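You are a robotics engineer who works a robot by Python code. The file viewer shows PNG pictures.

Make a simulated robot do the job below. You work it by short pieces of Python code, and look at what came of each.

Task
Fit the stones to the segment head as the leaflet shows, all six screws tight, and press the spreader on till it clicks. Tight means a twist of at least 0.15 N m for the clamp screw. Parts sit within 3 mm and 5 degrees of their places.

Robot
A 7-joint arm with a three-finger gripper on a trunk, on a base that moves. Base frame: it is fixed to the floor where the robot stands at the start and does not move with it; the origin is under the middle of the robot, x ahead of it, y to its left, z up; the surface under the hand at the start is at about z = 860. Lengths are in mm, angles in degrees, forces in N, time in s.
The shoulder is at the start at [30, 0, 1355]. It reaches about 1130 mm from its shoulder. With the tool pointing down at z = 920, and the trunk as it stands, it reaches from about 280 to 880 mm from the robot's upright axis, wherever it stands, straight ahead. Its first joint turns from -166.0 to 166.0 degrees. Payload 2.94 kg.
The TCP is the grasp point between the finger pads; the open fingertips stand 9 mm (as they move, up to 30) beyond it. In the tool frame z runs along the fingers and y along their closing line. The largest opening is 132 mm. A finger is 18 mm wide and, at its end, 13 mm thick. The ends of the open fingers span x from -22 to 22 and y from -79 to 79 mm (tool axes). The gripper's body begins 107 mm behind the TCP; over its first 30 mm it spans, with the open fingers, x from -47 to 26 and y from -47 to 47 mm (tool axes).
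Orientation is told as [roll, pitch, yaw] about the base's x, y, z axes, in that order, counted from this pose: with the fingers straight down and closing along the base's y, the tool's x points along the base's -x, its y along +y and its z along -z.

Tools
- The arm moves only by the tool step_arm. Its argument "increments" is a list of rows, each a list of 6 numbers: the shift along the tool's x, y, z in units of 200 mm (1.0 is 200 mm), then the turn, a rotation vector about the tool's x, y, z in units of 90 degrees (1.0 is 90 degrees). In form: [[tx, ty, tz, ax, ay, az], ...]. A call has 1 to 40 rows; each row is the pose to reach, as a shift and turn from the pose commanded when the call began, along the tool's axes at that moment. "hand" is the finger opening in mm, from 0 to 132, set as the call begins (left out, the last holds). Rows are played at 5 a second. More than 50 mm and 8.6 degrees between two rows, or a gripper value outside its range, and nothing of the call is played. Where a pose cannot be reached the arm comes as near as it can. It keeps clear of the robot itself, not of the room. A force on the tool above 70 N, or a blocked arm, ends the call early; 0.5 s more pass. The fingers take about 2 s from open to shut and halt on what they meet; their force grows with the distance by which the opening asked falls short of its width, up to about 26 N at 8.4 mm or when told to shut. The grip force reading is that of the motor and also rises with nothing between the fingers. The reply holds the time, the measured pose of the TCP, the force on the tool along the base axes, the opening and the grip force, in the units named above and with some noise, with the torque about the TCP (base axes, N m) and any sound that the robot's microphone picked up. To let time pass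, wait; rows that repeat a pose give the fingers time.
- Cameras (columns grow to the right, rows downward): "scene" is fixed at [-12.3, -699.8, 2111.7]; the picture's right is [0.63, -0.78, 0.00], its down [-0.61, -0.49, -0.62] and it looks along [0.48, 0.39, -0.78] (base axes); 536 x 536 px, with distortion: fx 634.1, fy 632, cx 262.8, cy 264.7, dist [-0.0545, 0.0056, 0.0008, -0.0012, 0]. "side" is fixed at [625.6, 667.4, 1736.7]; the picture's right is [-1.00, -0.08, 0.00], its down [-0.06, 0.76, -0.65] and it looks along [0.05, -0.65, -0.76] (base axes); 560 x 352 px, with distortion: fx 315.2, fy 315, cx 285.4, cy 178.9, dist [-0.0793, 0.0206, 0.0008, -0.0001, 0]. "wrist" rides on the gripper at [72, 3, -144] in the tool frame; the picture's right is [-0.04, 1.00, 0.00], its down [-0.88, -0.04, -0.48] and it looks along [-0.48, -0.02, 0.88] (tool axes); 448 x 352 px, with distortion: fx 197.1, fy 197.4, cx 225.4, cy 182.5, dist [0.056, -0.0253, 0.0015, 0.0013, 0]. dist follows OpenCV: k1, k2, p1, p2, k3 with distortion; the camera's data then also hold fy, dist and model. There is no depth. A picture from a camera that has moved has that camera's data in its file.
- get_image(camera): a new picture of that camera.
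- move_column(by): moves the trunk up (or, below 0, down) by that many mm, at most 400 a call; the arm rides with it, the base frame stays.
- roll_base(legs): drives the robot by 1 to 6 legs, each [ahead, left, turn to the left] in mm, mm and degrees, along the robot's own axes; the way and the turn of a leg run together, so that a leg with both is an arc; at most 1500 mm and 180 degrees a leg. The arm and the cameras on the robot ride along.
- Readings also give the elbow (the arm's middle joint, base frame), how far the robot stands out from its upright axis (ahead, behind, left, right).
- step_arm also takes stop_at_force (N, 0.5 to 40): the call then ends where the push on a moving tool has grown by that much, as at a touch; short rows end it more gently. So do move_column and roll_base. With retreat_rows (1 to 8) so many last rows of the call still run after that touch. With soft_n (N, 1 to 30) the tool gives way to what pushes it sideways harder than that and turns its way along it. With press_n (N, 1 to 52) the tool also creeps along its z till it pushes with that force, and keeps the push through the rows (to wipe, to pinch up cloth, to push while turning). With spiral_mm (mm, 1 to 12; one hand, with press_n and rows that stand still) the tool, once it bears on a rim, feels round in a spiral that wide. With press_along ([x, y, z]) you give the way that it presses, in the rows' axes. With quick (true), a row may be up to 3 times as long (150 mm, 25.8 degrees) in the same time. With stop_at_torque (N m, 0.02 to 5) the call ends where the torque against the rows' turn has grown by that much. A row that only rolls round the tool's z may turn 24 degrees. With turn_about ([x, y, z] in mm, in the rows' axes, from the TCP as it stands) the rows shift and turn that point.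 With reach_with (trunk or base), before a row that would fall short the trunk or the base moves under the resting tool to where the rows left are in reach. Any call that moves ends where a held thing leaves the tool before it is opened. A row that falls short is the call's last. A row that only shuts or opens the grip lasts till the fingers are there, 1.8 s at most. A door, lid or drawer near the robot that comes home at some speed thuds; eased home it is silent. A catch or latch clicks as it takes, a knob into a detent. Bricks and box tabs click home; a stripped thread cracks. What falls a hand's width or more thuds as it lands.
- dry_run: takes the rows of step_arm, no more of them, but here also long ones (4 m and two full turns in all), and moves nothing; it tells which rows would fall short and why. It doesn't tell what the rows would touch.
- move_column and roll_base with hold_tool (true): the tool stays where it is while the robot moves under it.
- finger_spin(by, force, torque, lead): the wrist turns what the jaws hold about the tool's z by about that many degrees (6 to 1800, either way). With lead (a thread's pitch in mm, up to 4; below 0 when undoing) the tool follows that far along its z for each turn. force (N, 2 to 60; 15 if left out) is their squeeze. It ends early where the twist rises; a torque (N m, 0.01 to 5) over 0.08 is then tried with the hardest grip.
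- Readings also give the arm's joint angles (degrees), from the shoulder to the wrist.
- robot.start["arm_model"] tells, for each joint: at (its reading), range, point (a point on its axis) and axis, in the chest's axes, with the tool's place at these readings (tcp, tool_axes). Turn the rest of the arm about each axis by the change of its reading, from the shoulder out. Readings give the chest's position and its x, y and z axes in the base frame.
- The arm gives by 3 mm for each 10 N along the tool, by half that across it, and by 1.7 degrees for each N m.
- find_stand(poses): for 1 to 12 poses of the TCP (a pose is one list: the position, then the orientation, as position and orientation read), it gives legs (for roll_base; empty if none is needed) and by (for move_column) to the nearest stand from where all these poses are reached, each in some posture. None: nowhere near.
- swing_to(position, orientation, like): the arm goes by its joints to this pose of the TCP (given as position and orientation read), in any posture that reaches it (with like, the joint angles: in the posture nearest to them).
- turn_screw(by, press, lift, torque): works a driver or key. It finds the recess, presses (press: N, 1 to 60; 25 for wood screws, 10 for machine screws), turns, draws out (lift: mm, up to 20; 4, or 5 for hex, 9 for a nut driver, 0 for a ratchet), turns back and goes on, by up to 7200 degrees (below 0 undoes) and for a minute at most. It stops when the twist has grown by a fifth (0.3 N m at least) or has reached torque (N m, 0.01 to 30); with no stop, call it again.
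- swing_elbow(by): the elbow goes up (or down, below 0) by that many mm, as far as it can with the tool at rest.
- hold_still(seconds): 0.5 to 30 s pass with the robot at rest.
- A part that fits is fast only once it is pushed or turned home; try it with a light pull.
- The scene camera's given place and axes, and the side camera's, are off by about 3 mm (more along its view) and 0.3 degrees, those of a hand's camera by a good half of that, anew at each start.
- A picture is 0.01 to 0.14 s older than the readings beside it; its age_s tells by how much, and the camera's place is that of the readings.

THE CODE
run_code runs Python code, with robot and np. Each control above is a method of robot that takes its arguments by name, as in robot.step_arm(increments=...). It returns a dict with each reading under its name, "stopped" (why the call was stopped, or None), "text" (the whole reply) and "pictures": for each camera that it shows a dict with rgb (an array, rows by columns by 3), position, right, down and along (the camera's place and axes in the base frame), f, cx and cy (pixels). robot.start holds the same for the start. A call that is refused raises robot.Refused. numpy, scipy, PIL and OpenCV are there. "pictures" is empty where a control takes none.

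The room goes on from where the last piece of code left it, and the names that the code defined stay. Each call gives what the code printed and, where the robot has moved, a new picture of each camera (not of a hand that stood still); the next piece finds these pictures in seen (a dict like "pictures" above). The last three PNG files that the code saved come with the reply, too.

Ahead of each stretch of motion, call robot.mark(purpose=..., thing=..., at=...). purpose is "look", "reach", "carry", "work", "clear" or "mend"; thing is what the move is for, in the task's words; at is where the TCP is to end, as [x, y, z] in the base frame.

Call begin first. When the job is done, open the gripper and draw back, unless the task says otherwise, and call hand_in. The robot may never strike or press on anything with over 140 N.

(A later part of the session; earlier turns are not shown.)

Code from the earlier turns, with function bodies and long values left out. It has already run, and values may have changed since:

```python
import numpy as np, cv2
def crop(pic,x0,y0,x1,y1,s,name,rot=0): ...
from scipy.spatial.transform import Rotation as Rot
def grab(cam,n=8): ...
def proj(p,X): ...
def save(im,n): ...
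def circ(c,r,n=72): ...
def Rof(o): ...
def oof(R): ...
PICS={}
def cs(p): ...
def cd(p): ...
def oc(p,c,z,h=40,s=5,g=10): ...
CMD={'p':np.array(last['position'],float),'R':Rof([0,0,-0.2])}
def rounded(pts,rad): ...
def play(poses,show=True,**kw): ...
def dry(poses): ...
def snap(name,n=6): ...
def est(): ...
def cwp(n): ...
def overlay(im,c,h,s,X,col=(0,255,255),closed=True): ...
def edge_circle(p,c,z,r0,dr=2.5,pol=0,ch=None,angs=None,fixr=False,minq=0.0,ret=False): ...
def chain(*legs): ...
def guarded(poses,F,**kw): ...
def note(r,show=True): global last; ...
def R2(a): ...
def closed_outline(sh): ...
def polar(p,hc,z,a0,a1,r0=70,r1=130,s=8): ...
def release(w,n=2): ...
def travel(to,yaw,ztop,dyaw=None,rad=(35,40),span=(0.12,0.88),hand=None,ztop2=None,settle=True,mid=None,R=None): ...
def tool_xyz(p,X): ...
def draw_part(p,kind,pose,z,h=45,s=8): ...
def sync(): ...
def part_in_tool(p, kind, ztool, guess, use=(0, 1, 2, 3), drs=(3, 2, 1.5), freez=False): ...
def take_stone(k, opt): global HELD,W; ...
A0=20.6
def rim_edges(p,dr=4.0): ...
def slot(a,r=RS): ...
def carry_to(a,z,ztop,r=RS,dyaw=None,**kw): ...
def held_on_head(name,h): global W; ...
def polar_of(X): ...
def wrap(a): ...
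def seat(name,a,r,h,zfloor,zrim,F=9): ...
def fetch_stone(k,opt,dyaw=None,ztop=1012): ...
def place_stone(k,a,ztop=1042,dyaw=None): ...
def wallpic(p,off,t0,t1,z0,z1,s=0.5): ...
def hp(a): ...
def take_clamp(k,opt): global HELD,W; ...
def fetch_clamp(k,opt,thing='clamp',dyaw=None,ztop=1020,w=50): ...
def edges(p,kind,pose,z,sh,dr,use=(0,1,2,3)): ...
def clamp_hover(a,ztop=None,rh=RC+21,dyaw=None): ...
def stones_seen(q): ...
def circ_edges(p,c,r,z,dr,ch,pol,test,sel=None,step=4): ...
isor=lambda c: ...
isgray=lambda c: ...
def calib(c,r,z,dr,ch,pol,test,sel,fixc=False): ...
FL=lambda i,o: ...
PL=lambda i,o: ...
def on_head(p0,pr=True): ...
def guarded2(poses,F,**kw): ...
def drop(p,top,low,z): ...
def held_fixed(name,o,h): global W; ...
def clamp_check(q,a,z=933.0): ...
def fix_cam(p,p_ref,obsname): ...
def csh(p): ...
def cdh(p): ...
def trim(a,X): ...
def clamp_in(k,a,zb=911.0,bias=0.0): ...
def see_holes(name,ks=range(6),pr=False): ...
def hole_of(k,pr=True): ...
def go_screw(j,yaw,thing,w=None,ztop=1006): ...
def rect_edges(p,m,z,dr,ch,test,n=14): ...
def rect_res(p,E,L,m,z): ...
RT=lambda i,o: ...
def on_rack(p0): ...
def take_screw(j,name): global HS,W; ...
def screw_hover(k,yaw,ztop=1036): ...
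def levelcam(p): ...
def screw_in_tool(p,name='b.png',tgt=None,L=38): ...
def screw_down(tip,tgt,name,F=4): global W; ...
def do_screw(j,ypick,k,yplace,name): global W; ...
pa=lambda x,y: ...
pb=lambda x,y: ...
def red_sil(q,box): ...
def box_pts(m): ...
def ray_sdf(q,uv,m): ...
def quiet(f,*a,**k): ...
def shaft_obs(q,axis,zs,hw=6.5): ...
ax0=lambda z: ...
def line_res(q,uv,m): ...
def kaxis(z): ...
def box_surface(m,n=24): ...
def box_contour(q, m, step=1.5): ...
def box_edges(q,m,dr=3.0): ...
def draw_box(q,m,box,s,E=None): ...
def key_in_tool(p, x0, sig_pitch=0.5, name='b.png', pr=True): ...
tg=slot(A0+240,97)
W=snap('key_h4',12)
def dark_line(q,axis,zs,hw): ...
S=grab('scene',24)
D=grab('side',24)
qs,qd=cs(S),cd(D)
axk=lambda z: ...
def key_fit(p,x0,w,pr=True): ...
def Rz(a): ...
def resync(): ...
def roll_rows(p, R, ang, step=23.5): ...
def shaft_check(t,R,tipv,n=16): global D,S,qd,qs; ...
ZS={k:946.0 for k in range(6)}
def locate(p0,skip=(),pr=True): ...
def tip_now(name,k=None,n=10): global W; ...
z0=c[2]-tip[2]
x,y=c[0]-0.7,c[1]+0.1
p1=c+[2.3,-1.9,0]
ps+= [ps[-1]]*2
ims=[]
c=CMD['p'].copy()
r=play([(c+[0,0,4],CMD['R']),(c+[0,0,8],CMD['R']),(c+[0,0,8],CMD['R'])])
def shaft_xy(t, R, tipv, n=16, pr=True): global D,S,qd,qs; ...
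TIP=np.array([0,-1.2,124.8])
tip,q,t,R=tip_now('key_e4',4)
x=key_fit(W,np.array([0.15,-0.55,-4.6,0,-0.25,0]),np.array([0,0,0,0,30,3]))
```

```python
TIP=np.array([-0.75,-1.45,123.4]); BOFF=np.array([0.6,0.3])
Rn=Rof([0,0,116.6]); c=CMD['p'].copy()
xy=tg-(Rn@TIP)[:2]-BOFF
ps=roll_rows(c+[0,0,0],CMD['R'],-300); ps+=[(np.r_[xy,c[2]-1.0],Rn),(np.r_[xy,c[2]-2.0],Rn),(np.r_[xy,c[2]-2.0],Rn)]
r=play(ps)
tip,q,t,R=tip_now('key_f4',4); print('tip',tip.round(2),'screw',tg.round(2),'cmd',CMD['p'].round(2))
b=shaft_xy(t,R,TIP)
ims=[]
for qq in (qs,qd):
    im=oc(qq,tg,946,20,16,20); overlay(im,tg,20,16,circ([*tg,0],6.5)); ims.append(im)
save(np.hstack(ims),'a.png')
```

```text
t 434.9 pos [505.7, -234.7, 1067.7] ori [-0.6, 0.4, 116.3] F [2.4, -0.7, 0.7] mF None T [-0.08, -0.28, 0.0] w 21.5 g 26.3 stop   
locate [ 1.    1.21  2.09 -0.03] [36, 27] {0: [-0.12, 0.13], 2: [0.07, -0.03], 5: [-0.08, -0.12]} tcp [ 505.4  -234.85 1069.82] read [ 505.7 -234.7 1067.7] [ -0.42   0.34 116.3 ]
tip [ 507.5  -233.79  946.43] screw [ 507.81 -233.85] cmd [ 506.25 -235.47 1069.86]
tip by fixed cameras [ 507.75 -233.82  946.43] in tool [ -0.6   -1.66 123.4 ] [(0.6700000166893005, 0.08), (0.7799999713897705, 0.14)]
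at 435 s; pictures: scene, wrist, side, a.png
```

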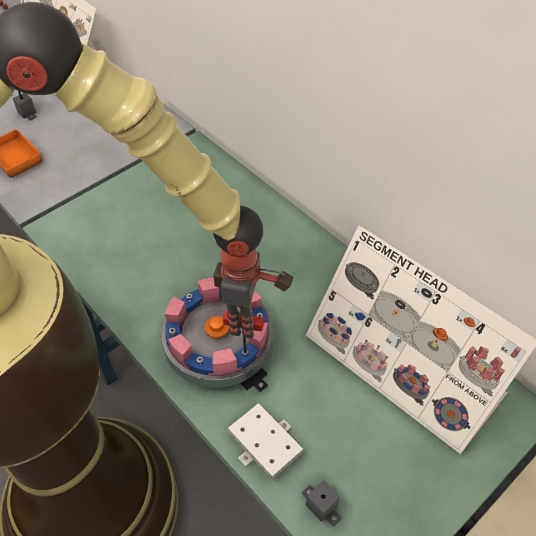

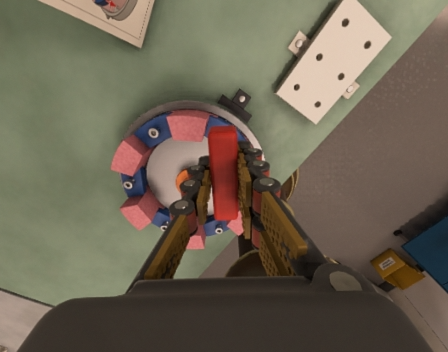

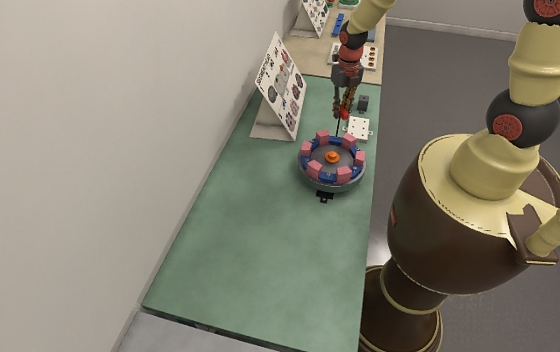

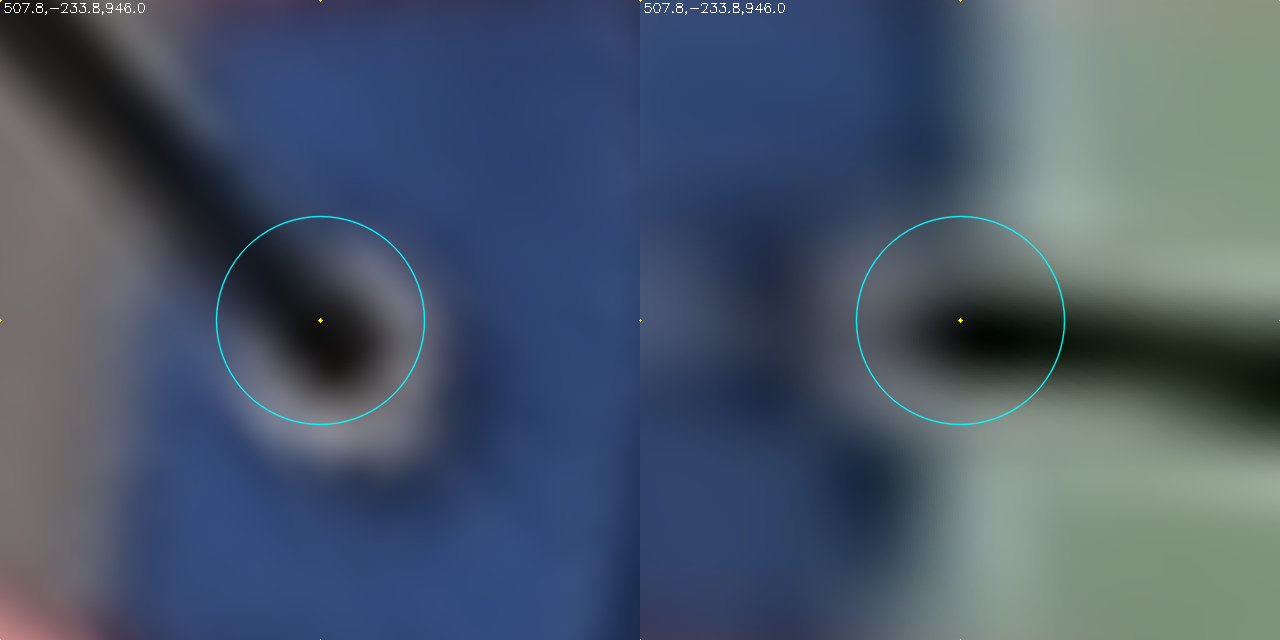

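```python
def lat(r):
    # side force at the tip, from force and torque together
    F=np.array(r.get('mean force') or r['wrist_force'])[:2]; T=np.array(r['torque']); Ft=np.array([-T[1],T[0]])/0.124
    return 0.35*F+0.65*Ft if not r.get('mean force') else 0.5*F+0.5*Ft
def stroke(ang=300,shift=(0,0),press=4,torque=0.25,pre=2,post=2,step=23.5):
    R=CMD['R']; s=R.T@np.r_[shift,0]/200; s[2]=0
    n=int(np.ceil((abs(ang)-step)/step))+2; w=np.ones(n); w[0]=w[-1]=0.5; a=np.cumsum(w)/w.sum()*ang
    rows=[[*(s*min(1,(i+1)/max(1,pre-1))),0,0,0] for i in range(pre)]+[[*s,0,0,x/90] for x in a]; rows+=[rows[-1]]*post
    rows=[[float(v) for v in r] for r in rows]
    y0=last['orientation'][2]; j0=last['joint angles'][6]
    r=note(robot.step_arm(increments=rows,turn_about=[float(v) for v in TIP],press_n=press,stop_at_torque=torque))
    done=ang if not r['stopped'] else r['joint angles'][6]-j0
    tp=CMD['p']+R@TIP+np.r_[shift,0]; CMD['R']=R@Rz(done); CMD['p']=tp-CMD['R']@TIP; CMD['p'][2]=est()[2]-0.3*max(0,r['wrist_force'][2]+0.7)
    return r
f=lat(last); print(f)
r=stroke(300,0.6*f,press=4); print(r['text'],lat(r))
tip,q,t,R=tip_now('key_g4',4); print('tip',tip.round(2),'screw',tg.round(2),'cmd',CMD['p'].round(2))
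x=key_fit(W,np.array([0.15,-0.55,-4.6,0,-0.25,0]),np.array([0,0,0,0,30,3]))
b=shaft_xy(t,R,TIP)
ims=[]
for qq in (qs,qd):
    im=oc(qq,tg,946,20,16,20); overlay(im,tg,20,16,circ([*tg,0],6.5)); ims.append(im)
save(np.hstack(ims),'a.png')
```

```text
[ 2.30774194 -0.66435484]
t 439.3 pos [507.9, -234.0, 1064.5] ori [-0.2, -0.4, 176.5] F [-0.3, 0.9, 5.7] mF [-0.67, 0.47, 3.18] T [0.11, 0.1, 0.0] w 21.5 g 25.6 stop   
clock: 439.3
position: [507.9, -234.0, 1064.5]
orientation: [-0.2, -0.4, 176.5]
wrist_force: [-0.3, 0.9, 5.7]
mean force: [-0.67, 0.47, 3.18]
torque: [0.11, 0.1, 0.0]
gripper_width: 21.5
grasp_force: 25.6
joint angles: [49.1, 13.4, 40.1, 97.3, -0.2, 29.4, 134.3]
elbow: [350.7, -54.1, 1674.5]
joints allow a turn about the tool's z of: [30.0, -300.0]
trunk travel left (down, up): [-421.0, 119.0]
robot x, y, heading: [153.8, 139.0, -0.1]
stands out: [453.0, 295.0, 271.0, 442.0]
chest position: [157.2, 138.8, 1356.4]
chest axes: [[1.0, -0.0035, -0.003], [0.0035, 1.0, 0.0017], [0.003, -0.0017, 1.0]] [-0.73822581  0.67854839]
locate [1.08 0.55 0.95 0.06] [71, 56] {0: [0.01, -0.0], 1: [-0.05, -0.04], 2: [-0.02, 0.14], 5: [0.17, -0.08]} tcp [ 509.96 -235.83 1064.87] read [ 507.9 -234.  1064.5] [ -0.16  -0.53 176.67]
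tip [ 508.17 -233.92  941.49] screw [ 507.81 -233.85] cmd [ 509.25 -236.04 1062.29]
[-0.16 -0.54 -3.16 -0.04 -0.25 -0.  ] 83 0.106 0.612
tip by fixed cameras [ 507.83 -233.43  941.49] in tool [ -1.12  -1.92 123.4 ] [(0.6600000262260437, 0.09), (0.7300000190734863, 0.22)]
at 439 s; pictures: scene, wrist, side, a.png
```

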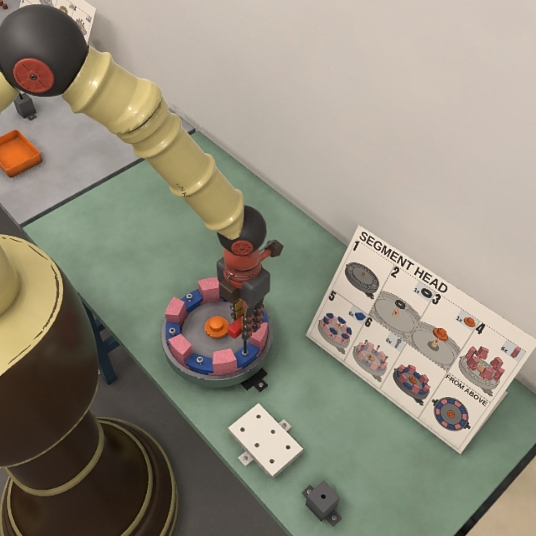

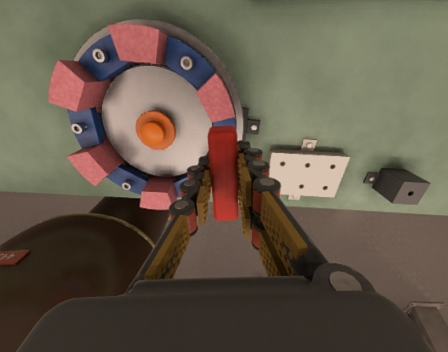

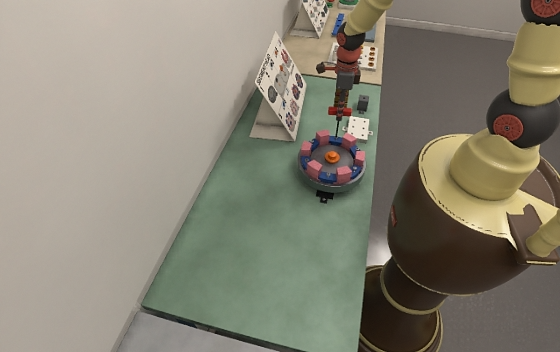

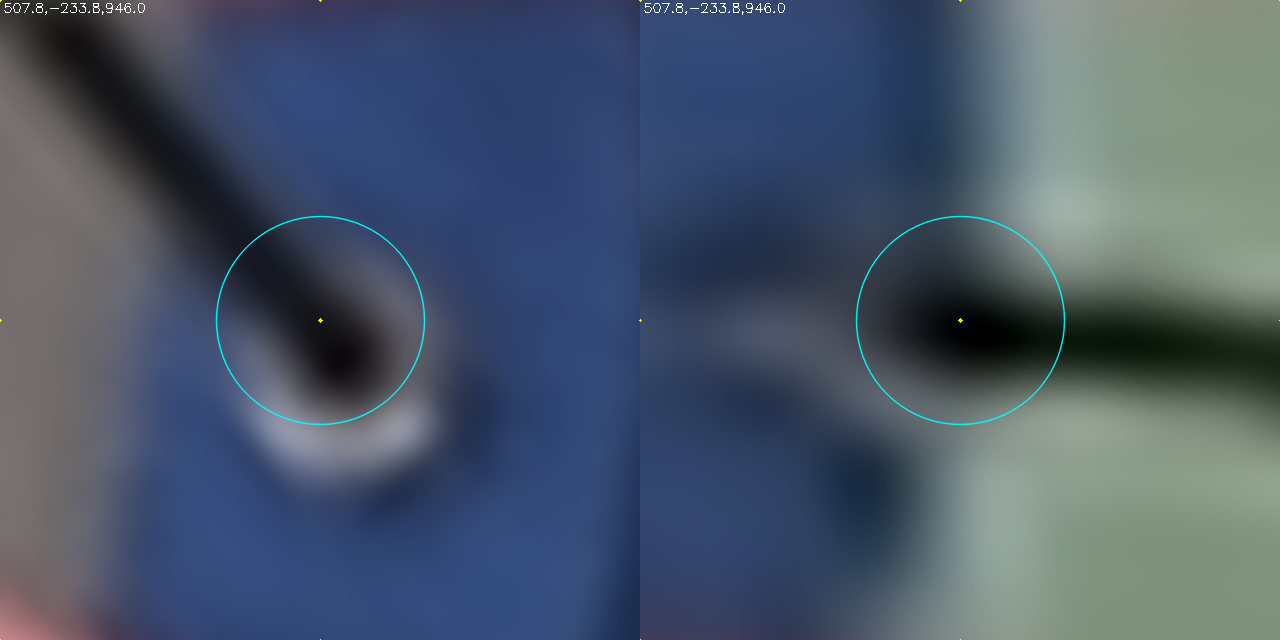

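```python
TIP=np.array([-0.85,-1.55,123.4])
def rewind(ang=303,shift=(0,0),up=5.9,down=3.8,step=23.5):
    R=CMD['R']; Fz=max(0,np.mean([last['wrist_force'][2],(last.get('mean force') or last['wrist_force'])[2]])+0.7); L=up+0.3*Fz
    P=lambda v:list(R.T@np.array(v,float)/200)
    n=int(np.ceil((abs(ang)-step)/step))+2; w=np.ones(n); w[0]=w[-1]=0.5; a=np.cumsum(w)/w.sum()*ang
    rows=[P([*shift,0.7*L])+[0,0,0],P([*shift,L])+[0,0,0]]+[P([*shift,L])+[0,0,-x/90] for x in a]
    rows+=[P([*shift,L-down*f])+[0,0,-ang/90] for f in (0.3,0.7,1,1,1)]
    r=note(robot.step_arm(increments=[[float(v) for v in x] for x in rows],turn_about=[float(v) for v in TIP]))
    tp=CMD['p']+R@TIP+np.r_[shift,L-down]; CMD['R']=R@Rz(-ang); CMD['p']=tp-CMD['R']@TIP
    return r
r=rewind(300,0.6*lat(last)); f=lat(r); print(f.round(2),r['joint angles'][6])
tip,q,t,R=tip_now('key_i4',4); print('tip',tip.round(2),'screw',tg.round(2),'cmd',CMD['p'].round(2))
b=shaft_xy(t,R,TIP)
if np.linalg.norm(b[:2]-tg)<0.9:
    r=stroke(320,0.6*f,press=4); print(lat(r).round(2),r['joint angles'][6])
    tip,q,t,R=tip_now('key_j4',4); print('tip',tip.round(2),'screw',tg.round(2),'cmd',CMD['p'].round(2))
    x=key_fit(W,np.array([0.15,-0.55,-4.6,0,-0.25,0]),np.array([0,0,0,0,30,3]))
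    b=shaft_xy(t,R,TIP)
```

```text
t 443.6 pos [507.0, -235.6, 1066.3] ori [-0.1, 0.2, 116.5] F [0.5, 0.0, 0.0] mF [0.46, -0.77, 0.48] T [-0.08, -0.03, 0.0] w 21.5 g 25.9 stop   
[ 0.35 -0.71] -166.3
locate [0.87 0.16 0.98 0.06] [37, 27] {0: [-0.1, -0.04], 1: [0.05, 0.19], 2: [0.0, -0.15], 5: [0.04, -0.19]} tcp [ 506.85 -235.45 1067.17] read [ 507.  -235.6 1066.3] [ -0.07   0.03 116.48]
tip [ 508.02 -233.99  943.77] screw [ 507.81 -233.85] cmd [ 507.05 -235.49 1065.93]
tip by fixed cameras [ 507.67 -233.92  943.77] in tool [ -1.08  -1.27 123.4 ] [(0.6499999761581421, 0.08), (0.7300000190734863, 0.13)]
t 448.3 pos [508.8, -236.5, 1063.5] ori [-0.2, 0.1, 156.5] F [-0.9, 1.0, 4.8] mF [-0.77, -0.08, 2.96] T [0.02, 0.13, 0.02] w 21.5 g 25.5 stop   
[-0.91  0.04] 153.3
locate [-0.19  1.41  1.4   0.06] [45, 38] {0: [-0.01, 0.13], 1: [0.03, -0.14], 2: [-0.02, 0.05], 5: [0.06, -0.11]} tcp [ 507.94 -236.14 1064.36] read [ 508.8 -236.5 1063.5] [ -0.15  -0.02 156.67]
tip [ 507.86 -234.06  940.96] screw [ 507.81 -233.85] cmd [ 508.43 -236.22 1061.58]
[-0.21 -0.52 -3.16 -0.02 -0.25 -0.01] 80 0.082 0.457
tip by fixed cameras [ 507.97 -234.25  940.96] in tool [ -0.67  -1.42 123.4 ] [(0.6700000166893005, 0.07), (0.7699999809265137, 0.15)]
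at 448 s; pictures: scene, wrist, side
```

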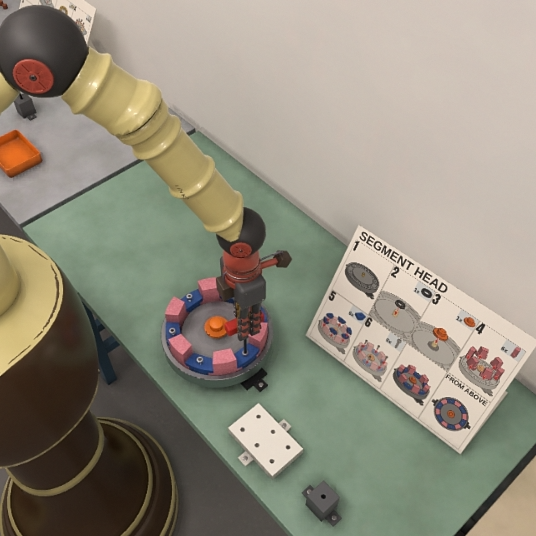

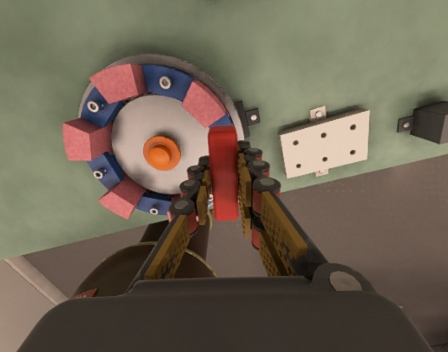

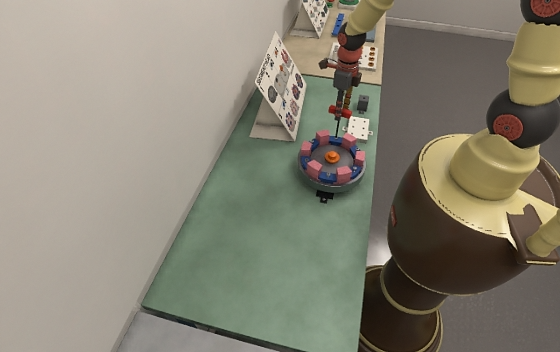

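```python
def cycle(k,name,step=23.5,torque=0.12,ang=303):
    tg=slot(A0+60*k,97)
    r=rewind(303,0.6*lat(last)); f=lat(r); print(f.round(2),r['joint angles'][6])
    tip,q,t,R=tip_now(name+'a',k); print('tip',tip.round(2),'err',(tip[:2]-tg).round(2),'cmd',CMD['p'].round(2))
    if np.linalg.norm(tip[:2]-tg)>1.1 or r['mean force'][2]>2.5: print('not in the recess?'); return None
    r=stroke(ang,0.6*f,press=4,step=step,torque=torque); print(lat(r).round(2),r['joint angles'][6],r['stopped'])
    tip,q,t,R=tip_now(name+'b',k); print('tip',tip.round(2),'err',(tip[:2]-tg).round(2),'cmd',CMD['p'].round(2))
    x=key_fit(W,np.array([-0.15,-0.55,-3.2,0,-0.25,0]),np.array([0,0,0,0,30,3]))
    return r
r=cycle(4,'s4_4',step=12); print(r and r['text'])
S=grab('scene',16); qs=cs(S); im=oc(qs,tg,946,20,16,20); overlay(im,tg,20,16,circ([*tg,0],6.5)); save(im,'a.png')
```

```text
t 452.6 pos [505.4, -235.5, 1065.5] ori [-0.2, 0.3, 99.5] F [1.4, -0.8, -1.4] mF [0.82, -1.27, -1.07] T [-0.2, -0.1, -0.02] w 21.5 g 26.1 stop   
[ 0.81 -1.44] -149.3
locate [0.57 0.57 0.83 0.13] [51, 20] {0: [-0.05, -0.12], 1: [-0.11, 0.12], 5: [0.02, -0.09]} tcp [ 506.03 -234.53 1065.3 ] read [ 505.4 -235.5 1065.5] [-0.2   0.13 99.54]
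tip [ 507.89 -233.65  941.91] err [0.08 0.2 ] cmd [ 506.33 -235.53 1065.05]
t 458.3 pos [508.0, -234.1, 1062.9] ori [-0.2, -0.1, -152.7] F [1.1, -0.7, -1.0] mF None T [-0.1, -0.01, 0.03] w 21.5 g 26.5 stop stopped in row 25: the torque grew by the amount asked; the   
[ 0.44 -0.77] 103.3 stopped in row 25: the torque grew by the amount asked; the commanded pose is now the measured one
locate [0.13 1.5  0.36 0.03] [87, 8, 85] {1: [-0.07, -0.24], 2: [0.1, -0.15], 3: [-0.05, 0.04], 5: [0.07, -0.1]} tcp [ 509.59 -235.19 1062.51] read [ 508.  -234.1 1062.9] [  -0.16   -0.09 -152.74]
tip [ 507.79 -233.98  939.12] err [-0.02 -0.13] cmd [ 509.67 -236.29 1062.52]
[-0.2  -0.6  -3.17 -0.   -0.25  0.  ] 71 0.1 0.581
clock: 458.3
position: [508.0, -234.1, 1062.9]
orientation: [-0.2, -0.1, -152.7]
wrist_force: [1.1, -0.7, -1.0]
torque: [-0.1, -0.01, 0.03]
gripper_width: 21.5
grasp_force: 26.5
joint angles: [49.1, 13.4, 40.1, 97.7, 0.2, 28.8, 103.3]
elbow: [353.3, -52.6, 1671.5]
joints allow a turn about the tool's z of: [70.0, -270.0]
trunk travel left (down, up): [-421.0, 119.0]
robot x, y, heading: [153.8, 139.0, -0.1]
stands out: [447.0, 295.0, 270.0, 441.0]
chest position: [157.5, 137.9, 1356.3]
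chest axes: [[1.0, -0.0035, -0.0033], [0.0035, 1.0, 0.0023], [0.0033, -0.0023, 1.0]]
stopped in row 25: the torque grew by the amount asked; the commanded pose is now the measured one
at 458 s; pictures: scene, wrist, side, a.png
```

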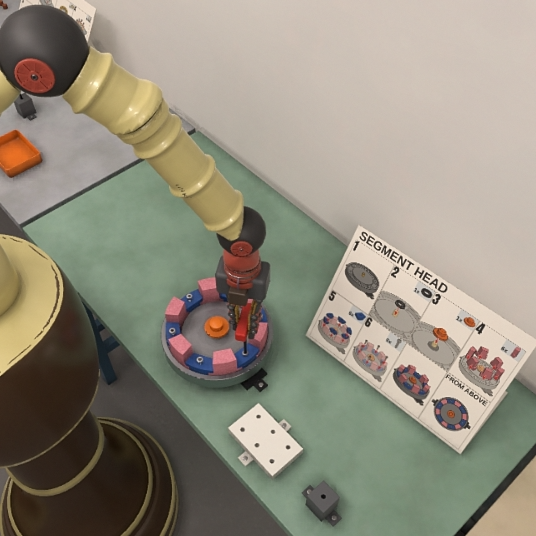

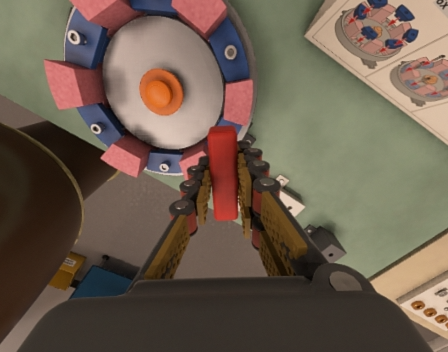

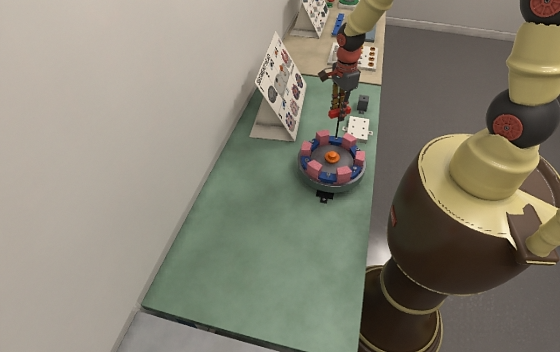

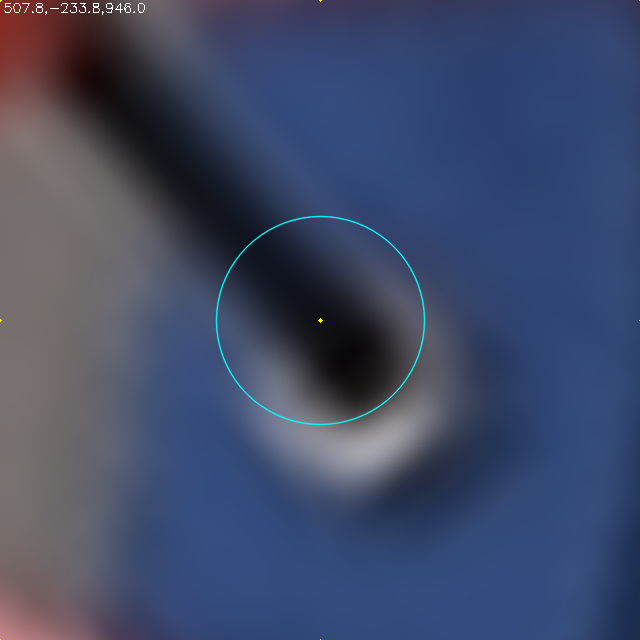

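```python
resync()
def snug(ang,step=2.0,press=4,torque=0.45,post=3):
    n=int(np.ceil(ang/step)); rows=[[0,0,0,0,0,float(ang*(i+1)/n/90)] for i in range(n)]; rows+=[rows[-1]]*post
    R=CMD['R']; r=note(robot.step_arm(increments=rows,turn_about=[float(v) for v in TIP],press_n=press,stop_at_torque=torque))
    if r['stopped']: resync()
    else:
        tp=CMD['p']+R@TIP; CMD['R']=R@Rz(ang); CMD['p']=tp-CMD['R']@TIP; CMD['p'][2]=est()[2]-0.3*max(0,r['wrist_force'][2]+0.7)
    return r
def twist(n=6):
    T=[robot.get_image(camera='side').get('torque') for i in range(n)]
    return T
r=snug(12); print(r['joint angles'][6],r['torque'],twist())
```

```text
t 460.2 pos [507.9, -233.9, 1062.8] ori [-0.1, -0.2, -163.9] F [-1.4, 1.6, 3.2] mF [-1.03, 0.35, 4.06] T [-0.01, 0.02, 0.14] w 21.5 g 25.5 stop   
114.8 [-0.01, 0.02, 0.14] [None, None, None, None, None, None]
at 460 s; pictures: scene, wrist, side
```

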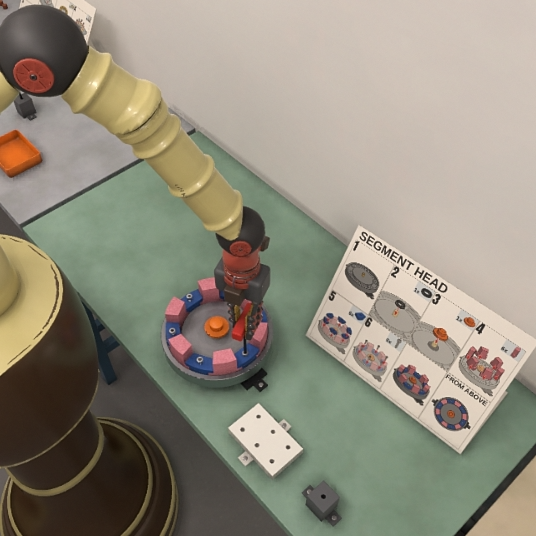

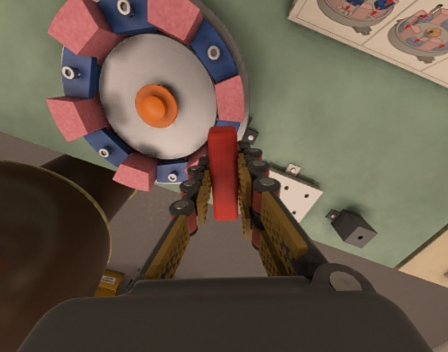

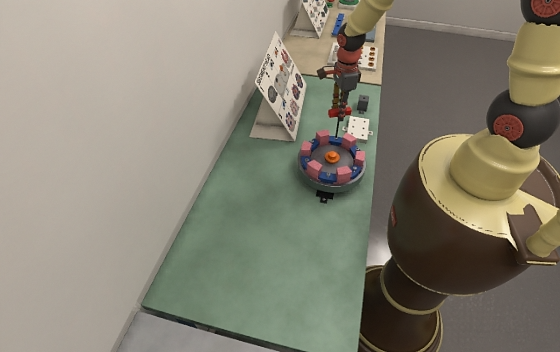

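```python
r=snug(16,torque=0.3); print(r['joint angles'][6],r['torque'])
tip,q,t,R=tip_now('s4_5',4); print('tip',tip.round(2),'err',(tip[:2]-tg).round(2),'cmd',CMD['p'].round(2))
x=key_fit(W,np.array([-0.15,-0.55,-3.2,0,-0.25,0]),np.array([0,0,0,0,30,3]))
print(robot.get_image(camera='side')['text'])
```

```text
t 462.6 pos [507.6, -235.2, 1063.1] ori [-0.3, -0.1, 179.8] F [-0.7, 1.9, 3.6] mF [-0.57, 1.36, 3.56] T [0.04, -0.05, 0.22] w 21.5 g 25.8 stop   
130.0 [0.04, -0.05, 0.22]
locate [ 2.12  0.7  -0.62  0.01] [78, 64] {0: [0.08, 0.03], 1: [-0.09, 0.03], 2: [0.02, 0.09], 5: [0.21, -0.2]} tcp [ 508.7  -235.67 1062.65] read [ 507.6 -235.2 1063.1] [ -0.29  -0.1  179.98]
tip [ 507.63 -233.49  939.26] err [-0.17  0.36] cmd [ 508.09 -235.97 1061.89]
[-0.09 -0.59 -3.26  0.2  -0.25  0.  ] 80 0.087 0.558
taken
at 463 s; pictures: scene, wrist, side
```

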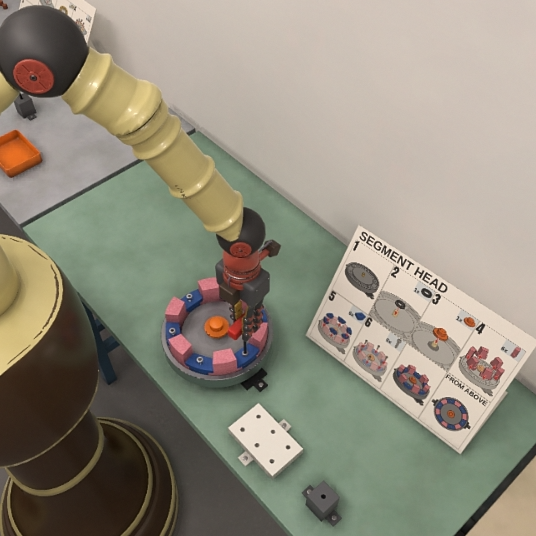

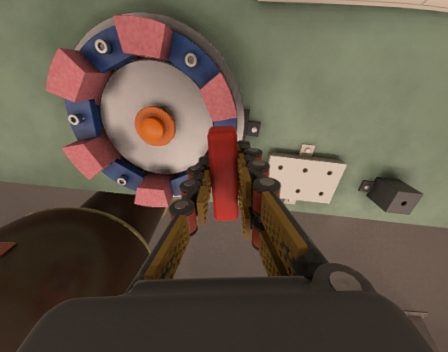

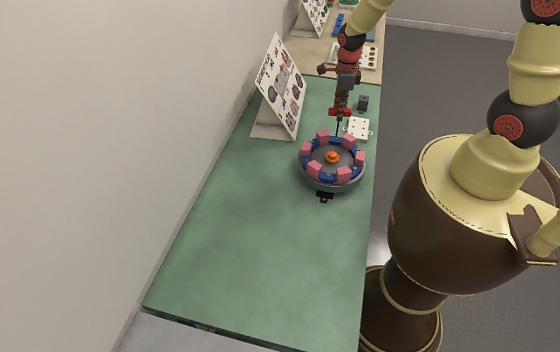

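```python
r=snug(11,torque=0.2); print(r['joint angles'][6],r['torque'])
tip,q,t,R=tip_now('s4_6',4); print('tip',tip.round(2),'err',(tip[:2]-tg).round(2),'cmd',CMD['p'].round(2))
x=key_fit(W,np.array([-0.15,-0.55,-3.2,0,-0.25,0]),np.array([0,0,0,0,30,3]))
# hex angles of the other screws' recesses, from the close pictures taken when they were set
def hex_angle(q,c,z):
    f=q['f32'].mean(2).astype(np.float32); A=np.radians(np.arange(0,360,5)); rr=[]
    e=edge_circle(q,c,z,6.3,1.5,pol=-1,minq=0.4)[0][:2]
    for a in A:
        s=np.arange(2.0,5.0,0.04); uv=proj(q,np.c_[e[0]+s*np.cos(a),e[1]+s*np.sin(a),np.full(len(s),z)]).astype(np.float32)
        v=cv2.remap(f,uv[None,:,0],uv[None,:,1],cv2.INTER_CUBIC)[0]; d=np.gradient(cv2.GaussianBlur(v[:,None],(1,31),5)[:,0]); rr.append(s[np.argmax(d)])
    rr=np.array(rr); h=np.mean(np.clip(rr,2.9,4.1)*np.exp(6j*A)); return np.degrees(np.angle(h))/6%60,2*abs(h),np.median(rr)
for n in ['k3_down','k4_down','k5_down','k5_free','k2_down','k1_down','k4_hover','k5_hover','k3_hover']:
    if n not in PICS: continue
    q=quiet(on_head,PICS[n])[0]; out=[]
    for k in range(6):
        c=slot(A0+60*k,97)
        if np.linalg.norm(q['position']-[*c,946])>235: continue
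        try: a,m_,r_=hex_angle(q,c,946); out.append((k,round(a),round(m_,2),round(r_,1)))
        except Exception: pass
    print(n,[tuple(map(float,o)) for o in out])
```

```text
t 464.6 pos [507.3, -235.9, 1061.8] ori [-0.5, 0.0, 168.9] F [0.7, 2.5, 2.6] mF [0.02, 2.05, 3.12] T [0.04, -0.1, 0.3] w 21.5 g 25.9 stop   
140.6 [0.04, -0.1, 0.3]
locate [1.09 0.15 0.54 0.1 ] [49, 41] {0: [-0.01, 0.1], 1: [-0.04, 0.02], 2: [0.05, 0.01], 5: [0.04, -0.28]} tcp [ 508.15 -236.34 1062.94] read [ 507.3 -235.9 1061.8] [ -0.48  -0.11 168.98]
tip [ 507.57 -233.59  939.56] err [-0.24  0.25] cmd [ 507.78 -236.1  1061.11]
[-0.15 -0.57 -3.22  0.22 -0.25  0.  ] 83 0.072 0.446
k3_down [(1.0, 19.0, 0.05, 3.4), (2.0, 31.0, 0.14, 4.2), (3.0, 52.0, 0.27, 3.6)]
k4_down [(2.0, 60.0, 0.09, 3.4), (3.0, 40.0, 0.12, 3.0), (4.0, 20.0, 0.09, 3.3)]
k5_down [(3.0, 15.0, 0.04, 3.6), (4.0, 25.0, 0.08, 3.4), (5.0, 47.0, 0.13, 3.3)]
k5_free [(3.0, 12.0, 0.12, 3.7), (4.0, 14.0, 0.06, 3.5), (5.0, 44.0, 0.12, 3.4)]
k2_down [(0.0, 23.0, 0.27, 3.3), (1.0, 6.0, 0.51, 3.4), (2.0, 12.0, 0.11, 3.7), (5.0, 43.0, 0.22, 3.5)]
k1_down [(0.0, 12.0, 0.13, 2.7), (1.0, 33.0, 0.25, 3.3), (5.0, 4.0, 0.03, 3.6)]
k4_hover [(2.0, 1.0, 0.14, 4.7), (3.0, 42.0, 0.11, 4.6)]
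k5_hover [(3.0, 41.0, 0.07, 3.0), (4.0, 21.0, 0.03, 3.5)]
k3_hover [(1.0, 20.0, 0.03, 2.3), (2.0, 58.0, 0.16, 3.0)]
at 465 s; pictures: scene, wrist, side
```

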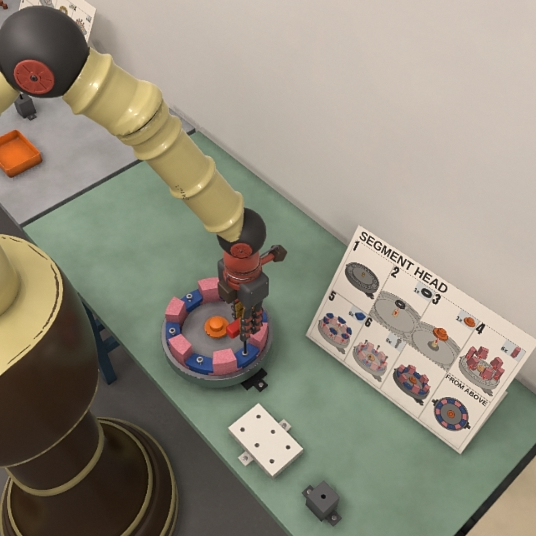

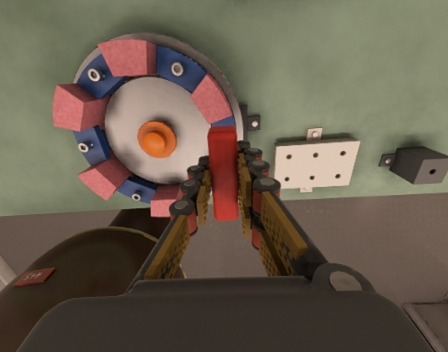

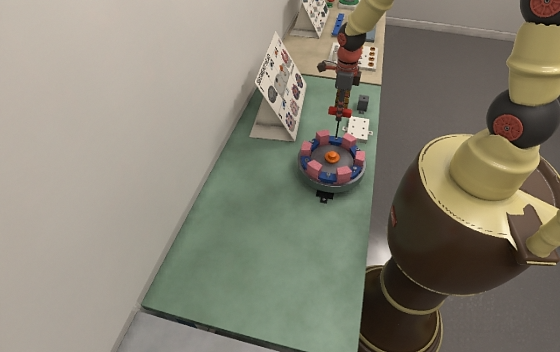

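```python
TIGHT={4:0.30}; ZS[4]=940.8
def azim(p): return np.degrees(np.arctan2(p[1]-139,p[0]-153.8))
def key_to(k,j7=-158,ztop=977,zh=953.5):
    tg=slot(A0+60*k,97); tipc=CMD['p']+CMD['R']@TIP; dz=CMD['p'][2]-(quiet(locate,W,(CUR,))[1][2]+0.3*max(0,last['wrist_force'][2]+0.7)*-1)
    robot.mark(purpose='carry',thing='hex key',at=[*map(float,tg),zh+123.4])
    y0=oof(CMD['R'])[2]; dyaw=(last['joint angles'][6]+azim(tg)-azim(CMD['p']))-j7
    Rs=CMD['R']; Rn=Rof([0,0,y0+dyaw]); end=np.r_[tg-(Rn@TIP)[:2]-BOFF,zh+123.4]
    c=CMD['p'].copy(); Ru=Rs@Rz(-3); zt=ztop+123.4
    ps=[(c+[0,0,1],Ru),(c+[0,0,5],Ru),(c+[0,0,14],Ru)]
    n=max(9,int(np.ceil(abs(dyaw)/23.5))+2); w=np.ones(n); w[0]=w[-1]=0.5; a=np.cumsum(w)/w.sum()
    P=rounded([ps[-1][0],np.r_[c[:2],zt],np.r_[end[:2],zt],end+[0,0,4]],[12,12]); s=np.r_[0,np.cumsum(np.linalg.norm(np.diff(P,axis=0),axis=1))]
    u=np.linspace(0,1,n+1)[1:]; v0=9*n/s[-1]; v1=3*n/s[-1]; f=(u**3-2*u**2+u)*v0+(-2*u**3+3*u**2)+(u**3-u**2)*v1
    Rl=Rof([0,0,y0+3]); rest=Rot.from_matrix(Ru.T@Rl).as_rotvec()
    for ai,fi in zip(a,f):
        ps.append((np.array([np.interp(fi*s[-1],s,P[:,j]) for j in range(3)]),Rz((dyaw-3)*ai)@Ru@Rot.from_rotvec(rest*ai).as_matrix()))
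    ps+=[(end+[0,0,1.5],Rn),(end,Rn),(end,Rn),(end,Rn)]
    return ps
CUR=4
ps=key_to(1); print(dry(ps)); print([np.r_[p,oof(R)[2]].round(0).tolist() for p,R in ps])
```

```text
every row is in reach
[[508.0, -236.0, 1062.0, 171.0], [508.0, -236.0, 1066.0, 171.0], [508.0, -236.0, 1075.0, 171.0], [508.0, -236.0, 1085.0, -178.0], [508.0, -233.0, 1097.0, -157.0], [510.0, -219.0, 1100.0, -136.0], [513.0, -203.0, 1100.0, -115.0], [516.0, -186.0, 1100.0, -94.0], [519.0, -168.0, 1100.0, -72.0], [521.0, -150.0, 1100.0, -51.0], [524.0, -131.0, 1100.0, -30.0], [527.0, -113.0, 1100.0, -9.0], [530.0, -96.0, 1100.0, 12.0], [533.0, -80.0, 1100.0, 33.0], [535.0, -65.0, 1100.0, 54.0], [537.0, -52.0, 1100.0, 75.0], [538.0, -45.0, 1093.0, 97.0], [538.0, -44.0, 1086.0, 118.0], [538.0, -44.0, 1081.0, 128.0], [538.0, -44.0, 1078.0, 128.0], [538.0, -44.0, 1077.0, 128.0], [538.0, -44.0, 1077.0, 128.0], [538.0, -44.0, 1077.0, 128.0]]
at 465 s; pictures: scene, wrist, side
```

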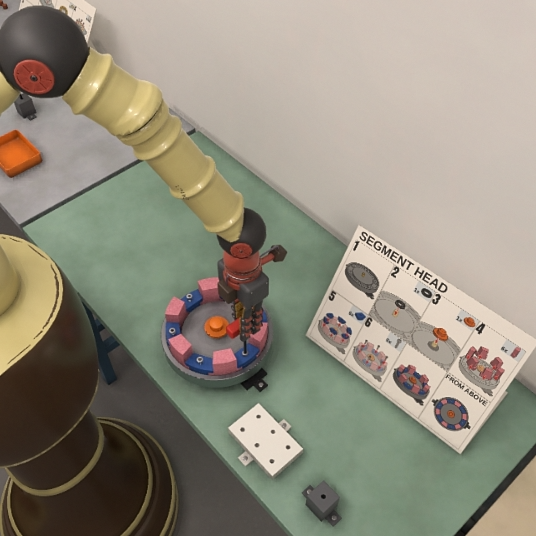

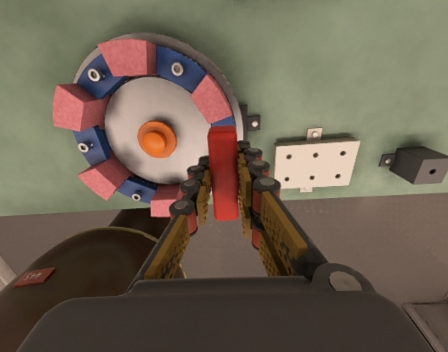

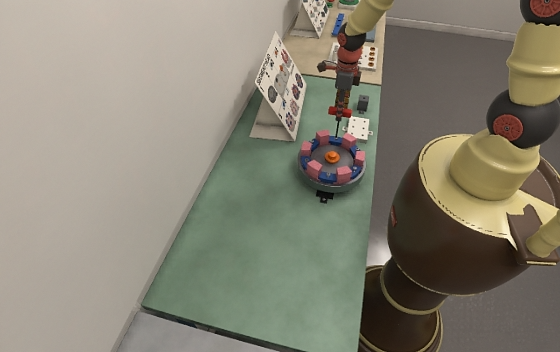

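```python
def arrive(k,name):
    global CUR,tg,tip,q,t,R,b
    ps=key_to(k,zh=955); assert 'every row is in reach' in dry(ps)
    r=play(ps,quick=True); print(r['joint angles']); CUR=k; tg=slot(A0+60*k,97)
    tip,q,t,R=tip_now(name,k); print('tip',tip.round(2),'err',(tip[:2]-tg).round(2),'cmd',CMD['p'].round(2))
    key_fit(W,np.array([-0.15,-0.55,-3.2,0,-0.25,0]),np.array([0,0,0,0,30,3]))
    b=shaft_xy(t,R,TIP)
    ims=[]
    for qq in (qs,qd):
        im=oc(qq,tg,946,20,12,20); overlay(im,tg,20,12,circ([*tg,0],6.5)); ims.append(im)
    save(np.hstack(ims),'a.png')
arrive(1,'s1_h')
u=proj(qs,[*slot(A0+240,97),940]).astype(int); crop(S,u[0]-25,u[1]-25,u[0]+25,u[1]+20,14,'b.png')
```

```text
t 469.3 pos [536.8, -42.7, 1078.2] ori [-0.1, 0.2, 128.6] F [0.1, 0.3, -0.5] mF [-0.22, -0.19, -0.85] T [0.0, 0.02, -0.06] w 21.5 g 25.6 stop   
[27.4, 0.9, 43.8, 111.9, 0.1, 23.0, -156.4]
locate [ 1.31  2.95 -0.55  0.08] [79, 21, 91] {0: [0.09, 0.31], 2: [0.25, 0.13], 3: [0.2, -0.02], 4: [-0.03, -0.05]} tcp [ 538.24  -42.55 1078.39] read [ 536.8  -42.7 1078.2] [  0.11   0.15 128.76]
tip [538.92 -41.32 954.98] err [-0.57  1.14] cmd [ 538.2   -44.38 1078.4 ]
[-0.2  -0.53 -3.26  0.03 -0.25 -0.01] 83 0.065 0.436
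tip by fixed cameras [538.67 -42.73 954.98] in tool [  0.09  -0.47 123.4 ] [(0.8100000023841858, 0.09), (0.6800000071525574, 0.23)]
at 469 s; pictures: scene, wrist, side, a.png, b.png
```

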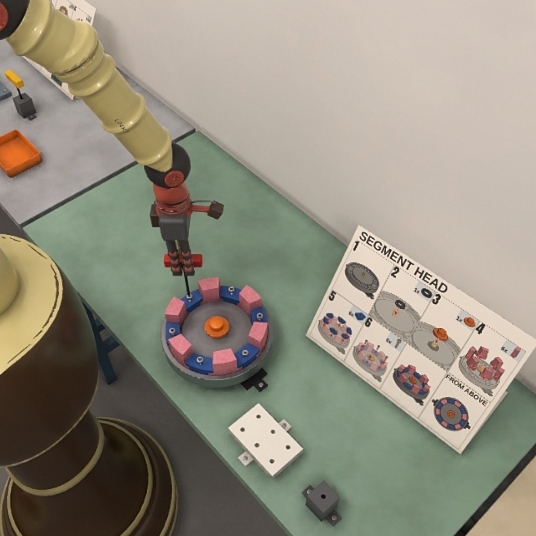

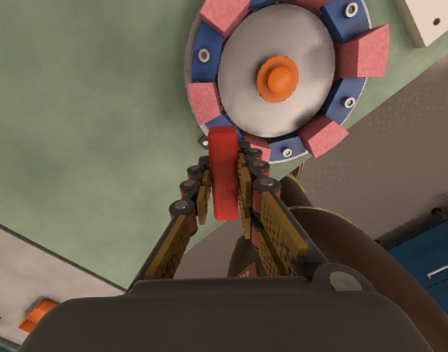

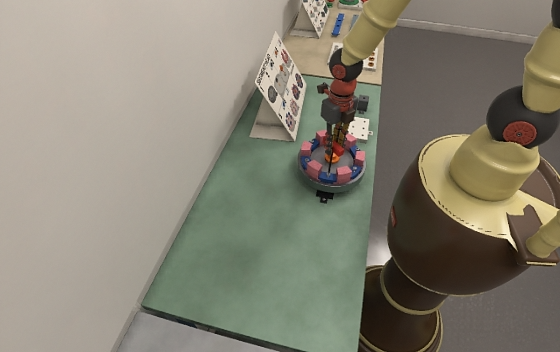

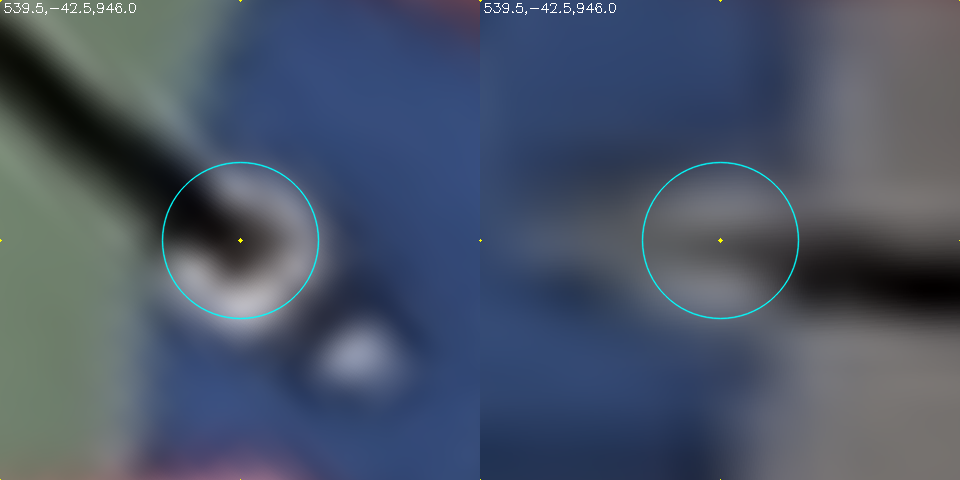

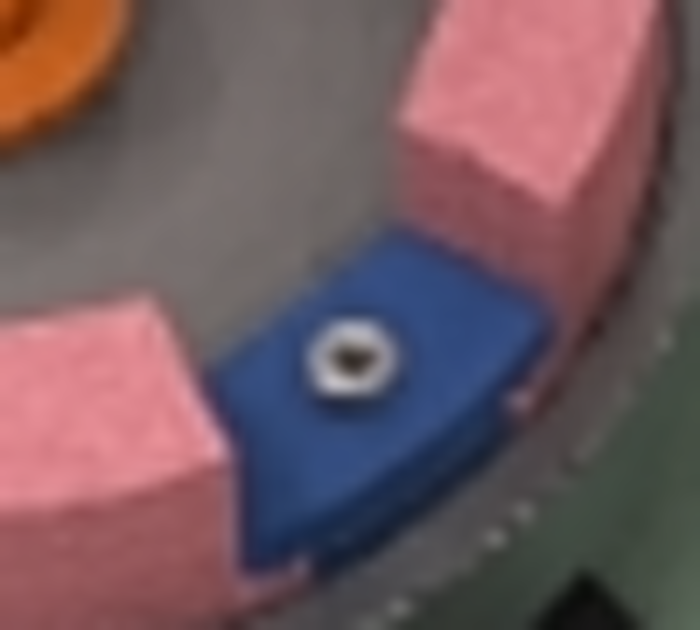

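```python
TIP=np.array([-0.45,-1.1,123.4])
def turn(angles,shift=(0,0),press=4,torque=0.12,pre=2,post=2):
    R=CMD['R']; s=R.T@np.r_[shift,0]/200; s[2]=0
    rows=[[*(s*min(1,(i+1)/max(1,pre-1))),0,0,0] for i in range(pre)]+[[*s,0,0,x/90] for x in angles]; rows+=[rows[-1]]*post
    r=note(robot.step_arm(increments=[[float(v) for v in x] for x in rows],turn_about=[float(v) for v in TIP],press_n=press,stop_at_torque=torque))
    if r['stopped']: resync()
    else:
        tp=CMD['p']+R@TIP+np.r_[shift,0]; CMD['R']=R@Rz(angles[-1]); CMD['p']=tp-CMD['R']@TIP; CMD['p'][2]=est()[2]-0.3*max(0,r['wrist_force'][2]+0.7)
    return r
def ramp(ang,step=23.5):
    n=int(np.ceil((abs(ang)-step)/step))+2; w=np.ones(n); w[0]=w[-1]=0.5; return np.cumsum(w)/w.sum()*ang
NS=[0]
def look(pr=True):
    global tip,q,t,R
    NS[0]+=1; W_=snap('drv%d'%NS[0],8); globals()['W']=W_; q,t,R=locate(W_,(CUR,),False); tip=t+R@TIP
    x=key_fit(W_,np.array([-0.15,-0.55,-3.2,0,-0.25,0]),np.array([0,0,0,0,30,3]),False)
    if pr: print('   tip err',(tip[:2]-tg).round(2),'z',tip[2].round(2),'side load',lat(last).round(2),'J7',last['joint angles'][6],'handle',x[:4].round(2))
    return tip
robot.mark(purpose='work',thing='clamp screw',at=[*map(float,tg),1063])
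r=turn(np.arange(1,10)*7.5,shift=(0.5,-0.35),pre=3,press=4); look(); b=shaft_xy(t,R,TIP)
```

```text
t 472.4 pos [537.2, -43.7, 1069.7] ori [-0.3, -0.3, 60.8] F [1.2, -0.9, 3.0] mF [1.06, -0.7, 2.11] T [-0.13, -0.12, 0.0] w 21.5 g 25.8 stop   
   tip err [0.19 0.41] z 945.81 side load [ 1.01 -0.87] J7 -89.4 handle [-0.12 -0.56 -3.81 -0.09]
tip by fixed cameras [539.25 -43.09 945.81] in tool [  0.67  -1.24 123.4 ] [(0.8299999833106995, 0.14), (0.6800000071525574, 0.27)]
at 472 s; pictures: scene, wrist, side
```

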